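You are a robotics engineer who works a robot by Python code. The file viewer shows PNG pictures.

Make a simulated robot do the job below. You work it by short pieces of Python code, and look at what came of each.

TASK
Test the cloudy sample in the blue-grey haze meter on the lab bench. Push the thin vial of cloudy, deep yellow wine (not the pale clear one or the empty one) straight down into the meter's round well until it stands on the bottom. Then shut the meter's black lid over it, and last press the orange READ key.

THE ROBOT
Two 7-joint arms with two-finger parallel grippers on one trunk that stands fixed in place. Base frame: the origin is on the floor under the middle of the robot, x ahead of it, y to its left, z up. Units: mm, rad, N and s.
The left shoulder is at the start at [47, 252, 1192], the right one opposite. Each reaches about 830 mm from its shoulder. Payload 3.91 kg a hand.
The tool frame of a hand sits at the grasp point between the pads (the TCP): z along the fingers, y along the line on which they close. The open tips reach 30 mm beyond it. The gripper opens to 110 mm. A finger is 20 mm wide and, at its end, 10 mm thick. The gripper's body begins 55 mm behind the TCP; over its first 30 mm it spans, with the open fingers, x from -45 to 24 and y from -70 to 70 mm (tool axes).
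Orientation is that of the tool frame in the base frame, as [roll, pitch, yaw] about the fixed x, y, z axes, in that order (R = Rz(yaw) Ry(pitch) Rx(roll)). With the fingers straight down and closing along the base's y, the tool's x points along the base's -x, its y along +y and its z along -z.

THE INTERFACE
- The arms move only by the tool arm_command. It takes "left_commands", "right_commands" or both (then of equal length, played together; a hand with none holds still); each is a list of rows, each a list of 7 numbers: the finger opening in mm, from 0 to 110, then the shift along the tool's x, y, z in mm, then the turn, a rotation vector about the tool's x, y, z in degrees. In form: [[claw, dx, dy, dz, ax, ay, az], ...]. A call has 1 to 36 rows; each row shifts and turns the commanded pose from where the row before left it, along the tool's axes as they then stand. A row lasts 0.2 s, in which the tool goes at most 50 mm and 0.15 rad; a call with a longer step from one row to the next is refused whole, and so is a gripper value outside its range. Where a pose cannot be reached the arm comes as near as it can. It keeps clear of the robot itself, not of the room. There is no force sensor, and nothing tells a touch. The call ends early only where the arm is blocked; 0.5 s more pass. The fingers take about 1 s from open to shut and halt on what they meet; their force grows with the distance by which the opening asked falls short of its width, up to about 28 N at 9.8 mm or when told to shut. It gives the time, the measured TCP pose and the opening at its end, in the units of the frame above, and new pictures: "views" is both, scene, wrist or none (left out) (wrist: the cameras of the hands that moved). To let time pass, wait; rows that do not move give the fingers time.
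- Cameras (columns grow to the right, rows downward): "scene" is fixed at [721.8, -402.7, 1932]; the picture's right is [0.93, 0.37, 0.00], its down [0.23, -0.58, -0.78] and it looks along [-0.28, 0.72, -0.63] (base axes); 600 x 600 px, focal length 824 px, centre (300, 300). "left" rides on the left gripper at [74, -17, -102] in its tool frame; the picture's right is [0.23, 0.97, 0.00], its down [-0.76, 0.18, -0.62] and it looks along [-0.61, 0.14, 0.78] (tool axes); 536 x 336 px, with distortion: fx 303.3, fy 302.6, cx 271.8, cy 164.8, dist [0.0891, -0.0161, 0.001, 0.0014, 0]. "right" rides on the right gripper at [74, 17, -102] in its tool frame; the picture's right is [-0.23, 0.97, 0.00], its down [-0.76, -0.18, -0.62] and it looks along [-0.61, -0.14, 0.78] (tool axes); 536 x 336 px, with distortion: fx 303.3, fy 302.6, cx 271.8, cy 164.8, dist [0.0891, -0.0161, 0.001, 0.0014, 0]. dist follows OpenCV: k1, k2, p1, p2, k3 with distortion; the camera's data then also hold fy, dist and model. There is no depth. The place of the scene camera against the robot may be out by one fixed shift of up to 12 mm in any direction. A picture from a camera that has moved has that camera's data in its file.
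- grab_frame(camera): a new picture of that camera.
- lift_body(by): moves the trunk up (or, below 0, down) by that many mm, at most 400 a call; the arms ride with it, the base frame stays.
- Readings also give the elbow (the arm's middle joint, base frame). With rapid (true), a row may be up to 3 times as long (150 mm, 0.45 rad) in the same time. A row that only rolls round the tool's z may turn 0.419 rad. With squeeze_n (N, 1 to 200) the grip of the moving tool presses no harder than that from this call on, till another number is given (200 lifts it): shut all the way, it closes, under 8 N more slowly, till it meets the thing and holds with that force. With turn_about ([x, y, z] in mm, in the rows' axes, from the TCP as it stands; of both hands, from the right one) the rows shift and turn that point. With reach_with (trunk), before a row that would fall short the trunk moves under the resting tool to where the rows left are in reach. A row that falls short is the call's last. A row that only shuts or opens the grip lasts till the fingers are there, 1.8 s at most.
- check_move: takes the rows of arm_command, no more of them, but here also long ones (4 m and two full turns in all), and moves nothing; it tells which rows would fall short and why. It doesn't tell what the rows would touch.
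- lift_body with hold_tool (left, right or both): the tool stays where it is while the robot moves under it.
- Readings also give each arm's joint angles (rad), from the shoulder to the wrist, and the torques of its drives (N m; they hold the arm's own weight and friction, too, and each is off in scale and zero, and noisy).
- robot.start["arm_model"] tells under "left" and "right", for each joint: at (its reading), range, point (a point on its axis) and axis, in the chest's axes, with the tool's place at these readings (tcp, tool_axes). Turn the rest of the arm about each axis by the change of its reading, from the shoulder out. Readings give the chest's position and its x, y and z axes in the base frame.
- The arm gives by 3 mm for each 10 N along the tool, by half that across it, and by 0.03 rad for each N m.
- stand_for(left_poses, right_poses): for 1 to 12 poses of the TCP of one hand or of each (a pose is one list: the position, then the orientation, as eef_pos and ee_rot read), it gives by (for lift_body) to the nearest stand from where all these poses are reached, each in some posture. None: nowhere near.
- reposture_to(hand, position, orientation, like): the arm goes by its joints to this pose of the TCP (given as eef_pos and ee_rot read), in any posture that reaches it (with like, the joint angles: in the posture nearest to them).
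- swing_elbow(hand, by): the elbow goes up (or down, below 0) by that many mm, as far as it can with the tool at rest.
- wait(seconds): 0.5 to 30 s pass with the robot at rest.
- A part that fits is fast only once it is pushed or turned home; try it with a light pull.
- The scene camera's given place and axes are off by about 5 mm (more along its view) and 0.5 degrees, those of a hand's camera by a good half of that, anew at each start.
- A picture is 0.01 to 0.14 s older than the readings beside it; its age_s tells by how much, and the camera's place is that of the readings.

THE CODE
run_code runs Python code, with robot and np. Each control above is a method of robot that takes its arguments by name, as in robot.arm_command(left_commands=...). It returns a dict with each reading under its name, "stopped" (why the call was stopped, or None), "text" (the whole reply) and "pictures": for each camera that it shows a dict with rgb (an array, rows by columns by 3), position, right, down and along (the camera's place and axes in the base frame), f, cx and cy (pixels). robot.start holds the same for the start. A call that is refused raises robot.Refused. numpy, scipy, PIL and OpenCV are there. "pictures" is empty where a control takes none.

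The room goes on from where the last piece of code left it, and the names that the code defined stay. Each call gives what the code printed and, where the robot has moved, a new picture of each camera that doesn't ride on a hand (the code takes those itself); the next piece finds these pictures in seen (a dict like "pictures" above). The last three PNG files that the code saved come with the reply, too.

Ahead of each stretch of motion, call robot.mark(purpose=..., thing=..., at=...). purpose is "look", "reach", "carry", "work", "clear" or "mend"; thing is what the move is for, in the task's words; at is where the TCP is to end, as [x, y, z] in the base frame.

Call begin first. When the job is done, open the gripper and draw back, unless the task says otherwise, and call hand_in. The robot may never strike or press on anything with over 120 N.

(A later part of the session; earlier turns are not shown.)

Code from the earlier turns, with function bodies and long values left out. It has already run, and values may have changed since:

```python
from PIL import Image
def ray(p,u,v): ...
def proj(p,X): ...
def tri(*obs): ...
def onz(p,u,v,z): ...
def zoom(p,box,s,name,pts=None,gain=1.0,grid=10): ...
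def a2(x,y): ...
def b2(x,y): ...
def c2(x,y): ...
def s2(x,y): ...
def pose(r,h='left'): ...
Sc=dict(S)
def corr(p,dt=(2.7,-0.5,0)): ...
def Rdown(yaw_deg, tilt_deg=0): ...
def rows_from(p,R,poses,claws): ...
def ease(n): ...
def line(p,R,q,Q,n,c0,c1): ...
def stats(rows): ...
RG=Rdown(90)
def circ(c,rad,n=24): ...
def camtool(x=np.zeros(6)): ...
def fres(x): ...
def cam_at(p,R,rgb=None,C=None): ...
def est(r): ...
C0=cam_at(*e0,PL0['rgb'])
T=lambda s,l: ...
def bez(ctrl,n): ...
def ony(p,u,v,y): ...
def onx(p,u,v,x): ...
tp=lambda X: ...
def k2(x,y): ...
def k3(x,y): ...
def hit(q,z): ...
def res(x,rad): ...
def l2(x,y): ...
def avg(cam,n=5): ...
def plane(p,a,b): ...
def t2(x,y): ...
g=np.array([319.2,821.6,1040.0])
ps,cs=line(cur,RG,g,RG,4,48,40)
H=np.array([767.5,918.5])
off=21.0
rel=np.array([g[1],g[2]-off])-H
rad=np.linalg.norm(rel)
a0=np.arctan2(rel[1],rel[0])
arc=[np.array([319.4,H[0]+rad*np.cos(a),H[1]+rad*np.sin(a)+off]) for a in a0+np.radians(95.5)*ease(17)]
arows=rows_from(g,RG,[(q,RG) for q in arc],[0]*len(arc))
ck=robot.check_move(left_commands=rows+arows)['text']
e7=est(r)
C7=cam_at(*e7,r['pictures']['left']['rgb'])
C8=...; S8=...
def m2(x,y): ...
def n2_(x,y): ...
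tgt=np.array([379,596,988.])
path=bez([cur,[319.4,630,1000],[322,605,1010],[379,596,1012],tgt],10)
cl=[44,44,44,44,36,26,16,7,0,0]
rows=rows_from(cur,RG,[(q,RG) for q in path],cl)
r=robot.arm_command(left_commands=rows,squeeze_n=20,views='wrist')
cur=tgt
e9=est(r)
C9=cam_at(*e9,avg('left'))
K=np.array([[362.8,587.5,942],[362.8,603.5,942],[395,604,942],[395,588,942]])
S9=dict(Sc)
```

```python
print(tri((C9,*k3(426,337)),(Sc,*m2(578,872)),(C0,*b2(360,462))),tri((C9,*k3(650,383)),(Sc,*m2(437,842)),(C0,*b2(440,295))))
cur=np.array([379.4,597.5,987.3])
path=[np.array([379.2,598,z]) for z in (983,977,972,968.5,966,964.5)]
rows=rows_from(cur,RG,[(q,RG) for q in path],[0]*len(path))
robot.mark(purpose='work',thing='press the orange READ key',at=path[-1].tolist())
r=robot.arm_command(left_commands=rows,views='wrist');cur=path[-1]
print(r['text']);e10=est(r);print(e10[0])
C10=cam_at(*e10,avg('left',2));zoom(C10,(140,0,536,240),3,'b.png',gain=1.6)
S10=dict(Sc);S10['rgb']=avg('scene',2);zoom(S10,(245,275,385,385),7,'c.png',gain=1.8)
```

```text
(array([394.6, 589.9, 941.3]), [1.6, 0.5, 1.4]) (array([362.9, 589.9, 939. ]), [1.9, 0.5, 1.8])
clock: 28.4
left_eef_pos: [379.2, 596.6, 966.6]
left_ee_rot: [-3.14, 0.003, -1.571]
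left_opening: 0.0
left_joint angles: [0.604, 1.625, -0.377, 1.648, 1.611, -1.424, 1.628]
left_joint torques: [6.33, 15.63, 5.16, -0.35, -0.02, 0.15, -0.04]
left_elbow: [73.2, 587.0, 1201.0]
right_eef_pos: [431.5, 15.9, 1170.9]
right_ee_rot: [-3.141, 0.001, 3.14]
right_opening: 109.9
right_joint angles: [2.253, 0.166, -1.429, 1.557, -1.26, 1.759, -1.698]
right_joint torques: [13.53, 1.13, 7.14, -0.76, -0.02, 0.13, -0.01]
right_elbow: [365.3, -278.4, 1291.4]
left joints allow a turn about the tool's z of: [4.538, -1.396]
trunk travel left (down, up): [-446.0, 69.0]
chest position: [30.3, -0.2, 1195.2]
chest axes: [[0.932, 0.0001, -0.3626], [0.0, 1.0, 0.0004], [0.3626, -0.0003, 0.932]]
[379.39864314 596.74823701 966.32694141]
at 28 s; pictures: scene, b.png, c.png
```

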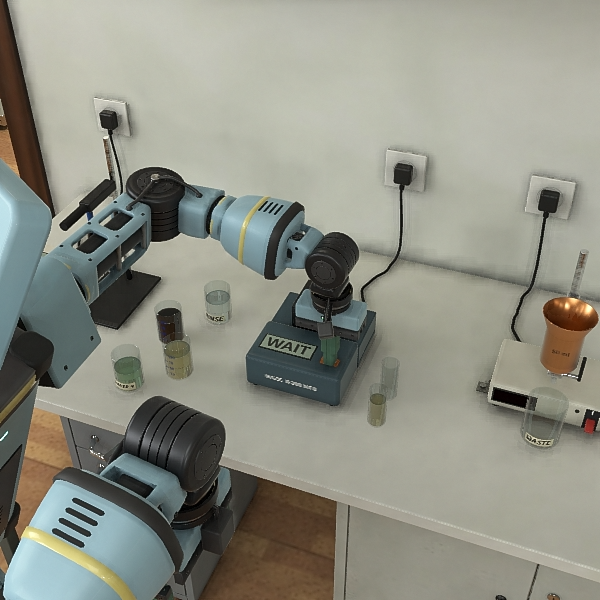

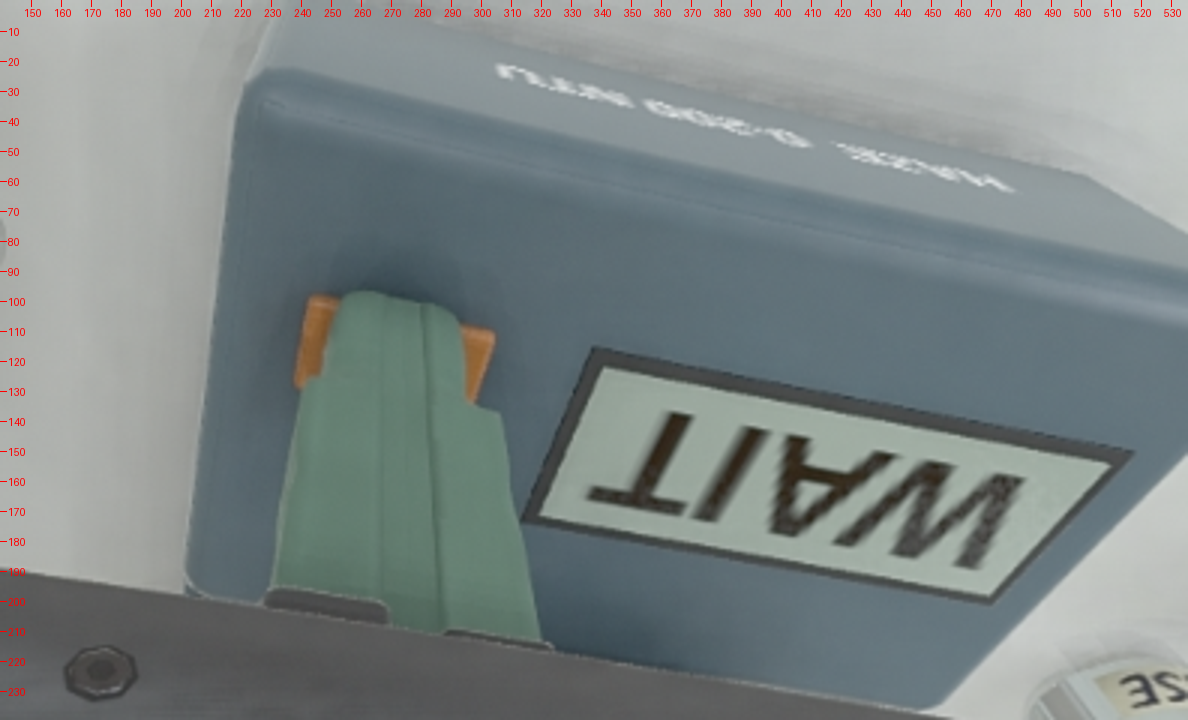

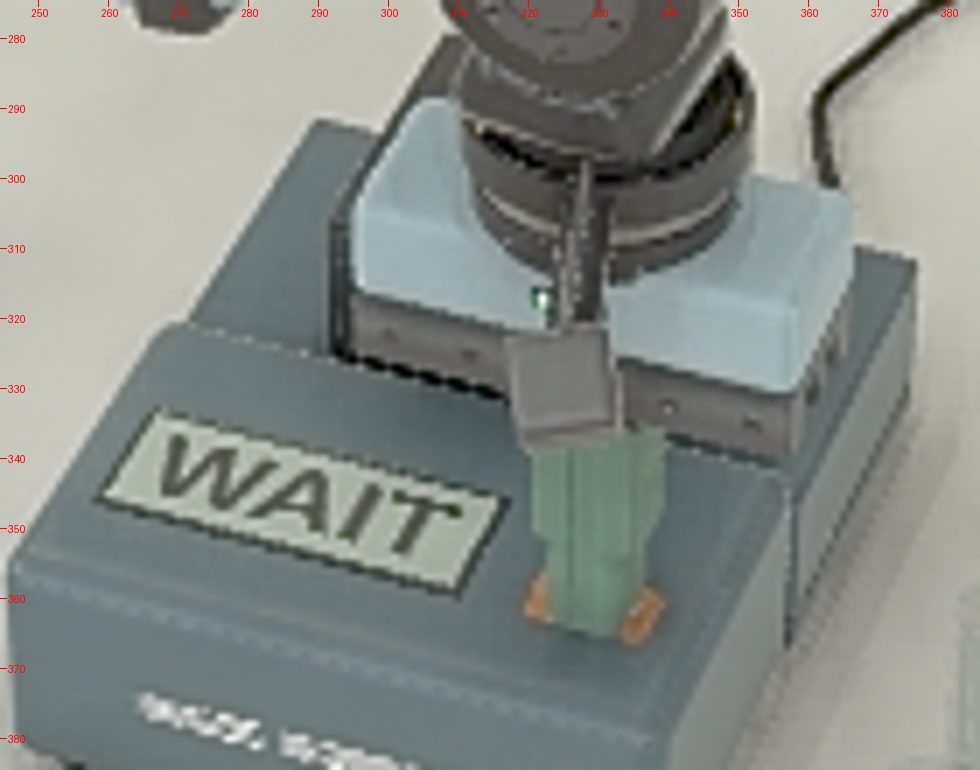

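```python
tgt=np.array([445,525,1140.])
path=bez([cur,[379,598,1060],[385,590,1100],tgt],9)
cl=[0,0,10,30,50,70,90,105,110]
rows=rows_from(cur,RG,[(q,RG) for q in path],cl);stats(rows);print(path.round(0))
robot.mark(purpose='clear',thing='orange READ key and the haze meter',at=tgt.tolist())
r=robot.arm_command(left_commands=rows,squeeze_n=200,views='wrist');cur=tgt
print(r['left_eef_pos'],r['left_opening'],r['stopped'],r['clock'])
S11=dict(Sc);S11['rgb']=avg('scene',2);zoom(S11,(235,260,425,490),5,'c.png',gain=1.5)
```

```text
9 rows; max step 37.8 max turn 0.0
[[ 379.  598.  971.]
 [ 379.  598.  990.]
 [ 380.  596. 1019.]
 [ 385.  591. 1054.]
 [ 396.  579. 1088.]
 [ 413.  560. 1113.]
 [ 429.  542. 1129.]
 [ 441.  529. 1137.]
 [ 445.  525. 1140.]]
[444.1, 524.2, 1141.1] 110.1 None 31.0
at 31 s; pictures: scene, c.png
```

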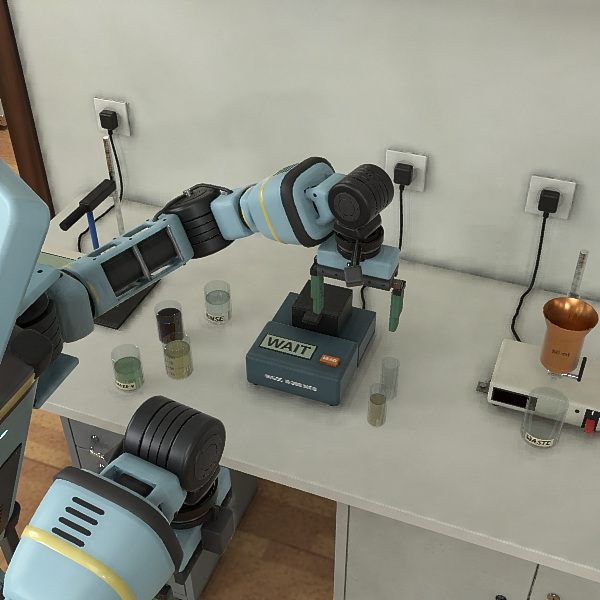

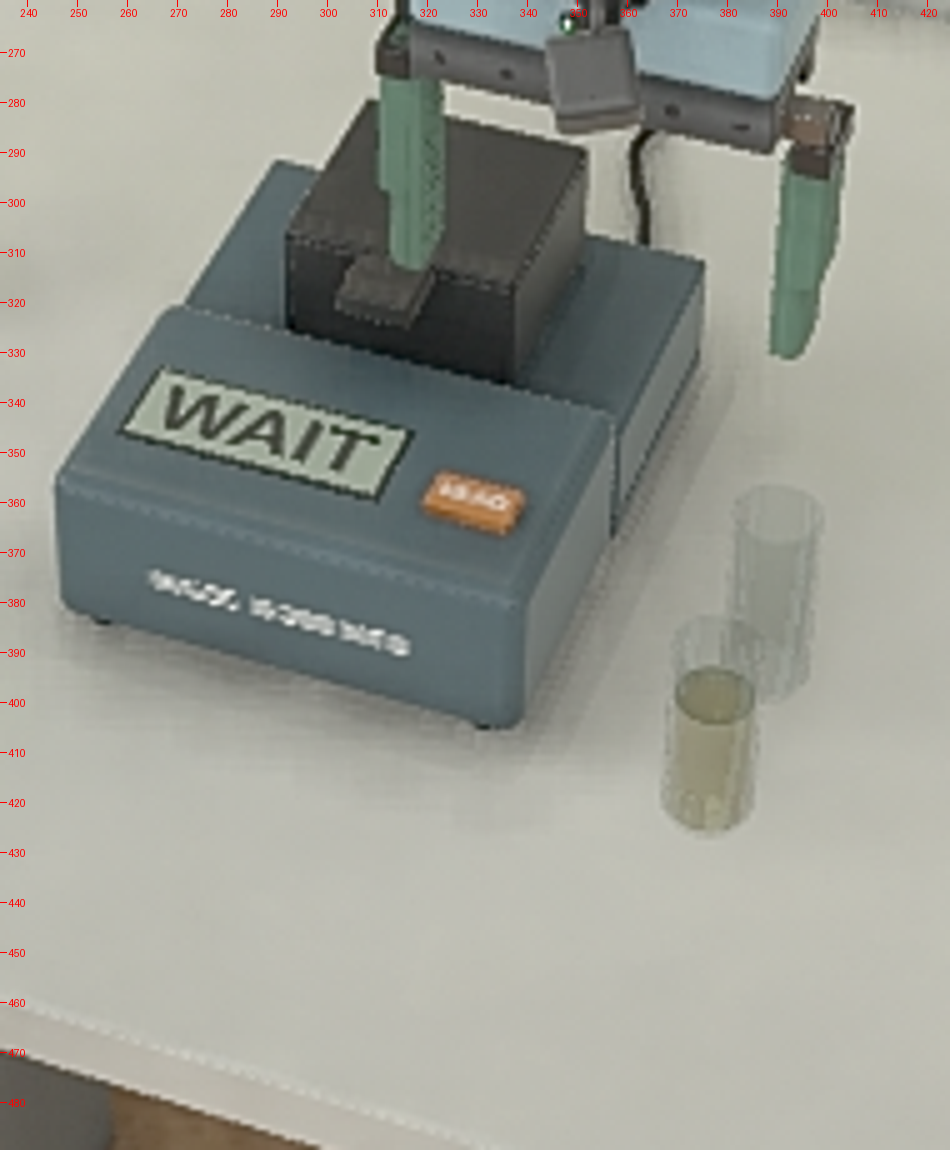

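```python
r=robot.wait(seconds=3)
S12=dict(Sc);S12['rgb']=avg('scene',2);zoom(S12,(235,260,425,440),5,'c.png',gain=1.5)
```

```text
at 34 s; pictures: scene, c.png
```

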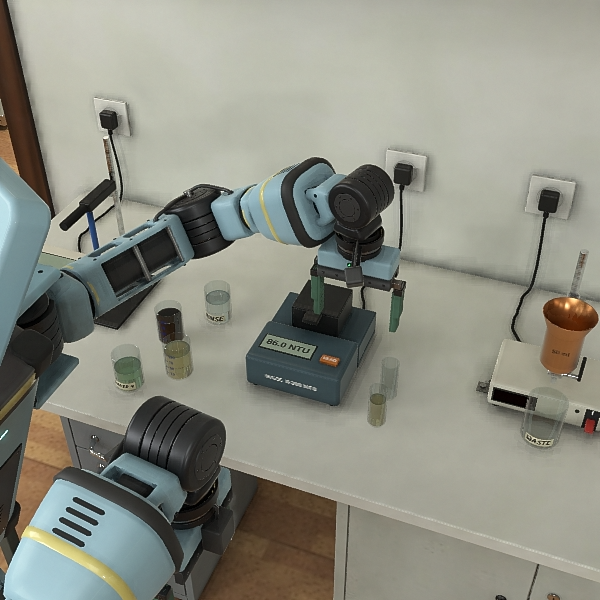

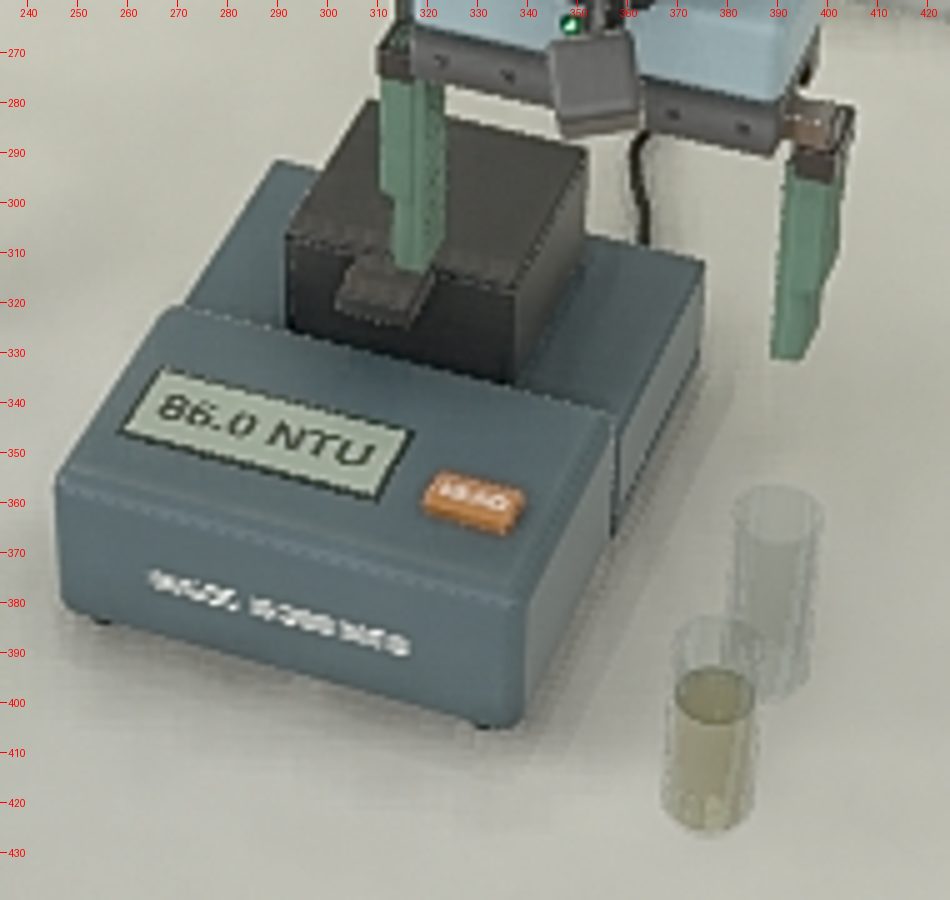

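Request:
hand_in()

```text
Handed in.
```

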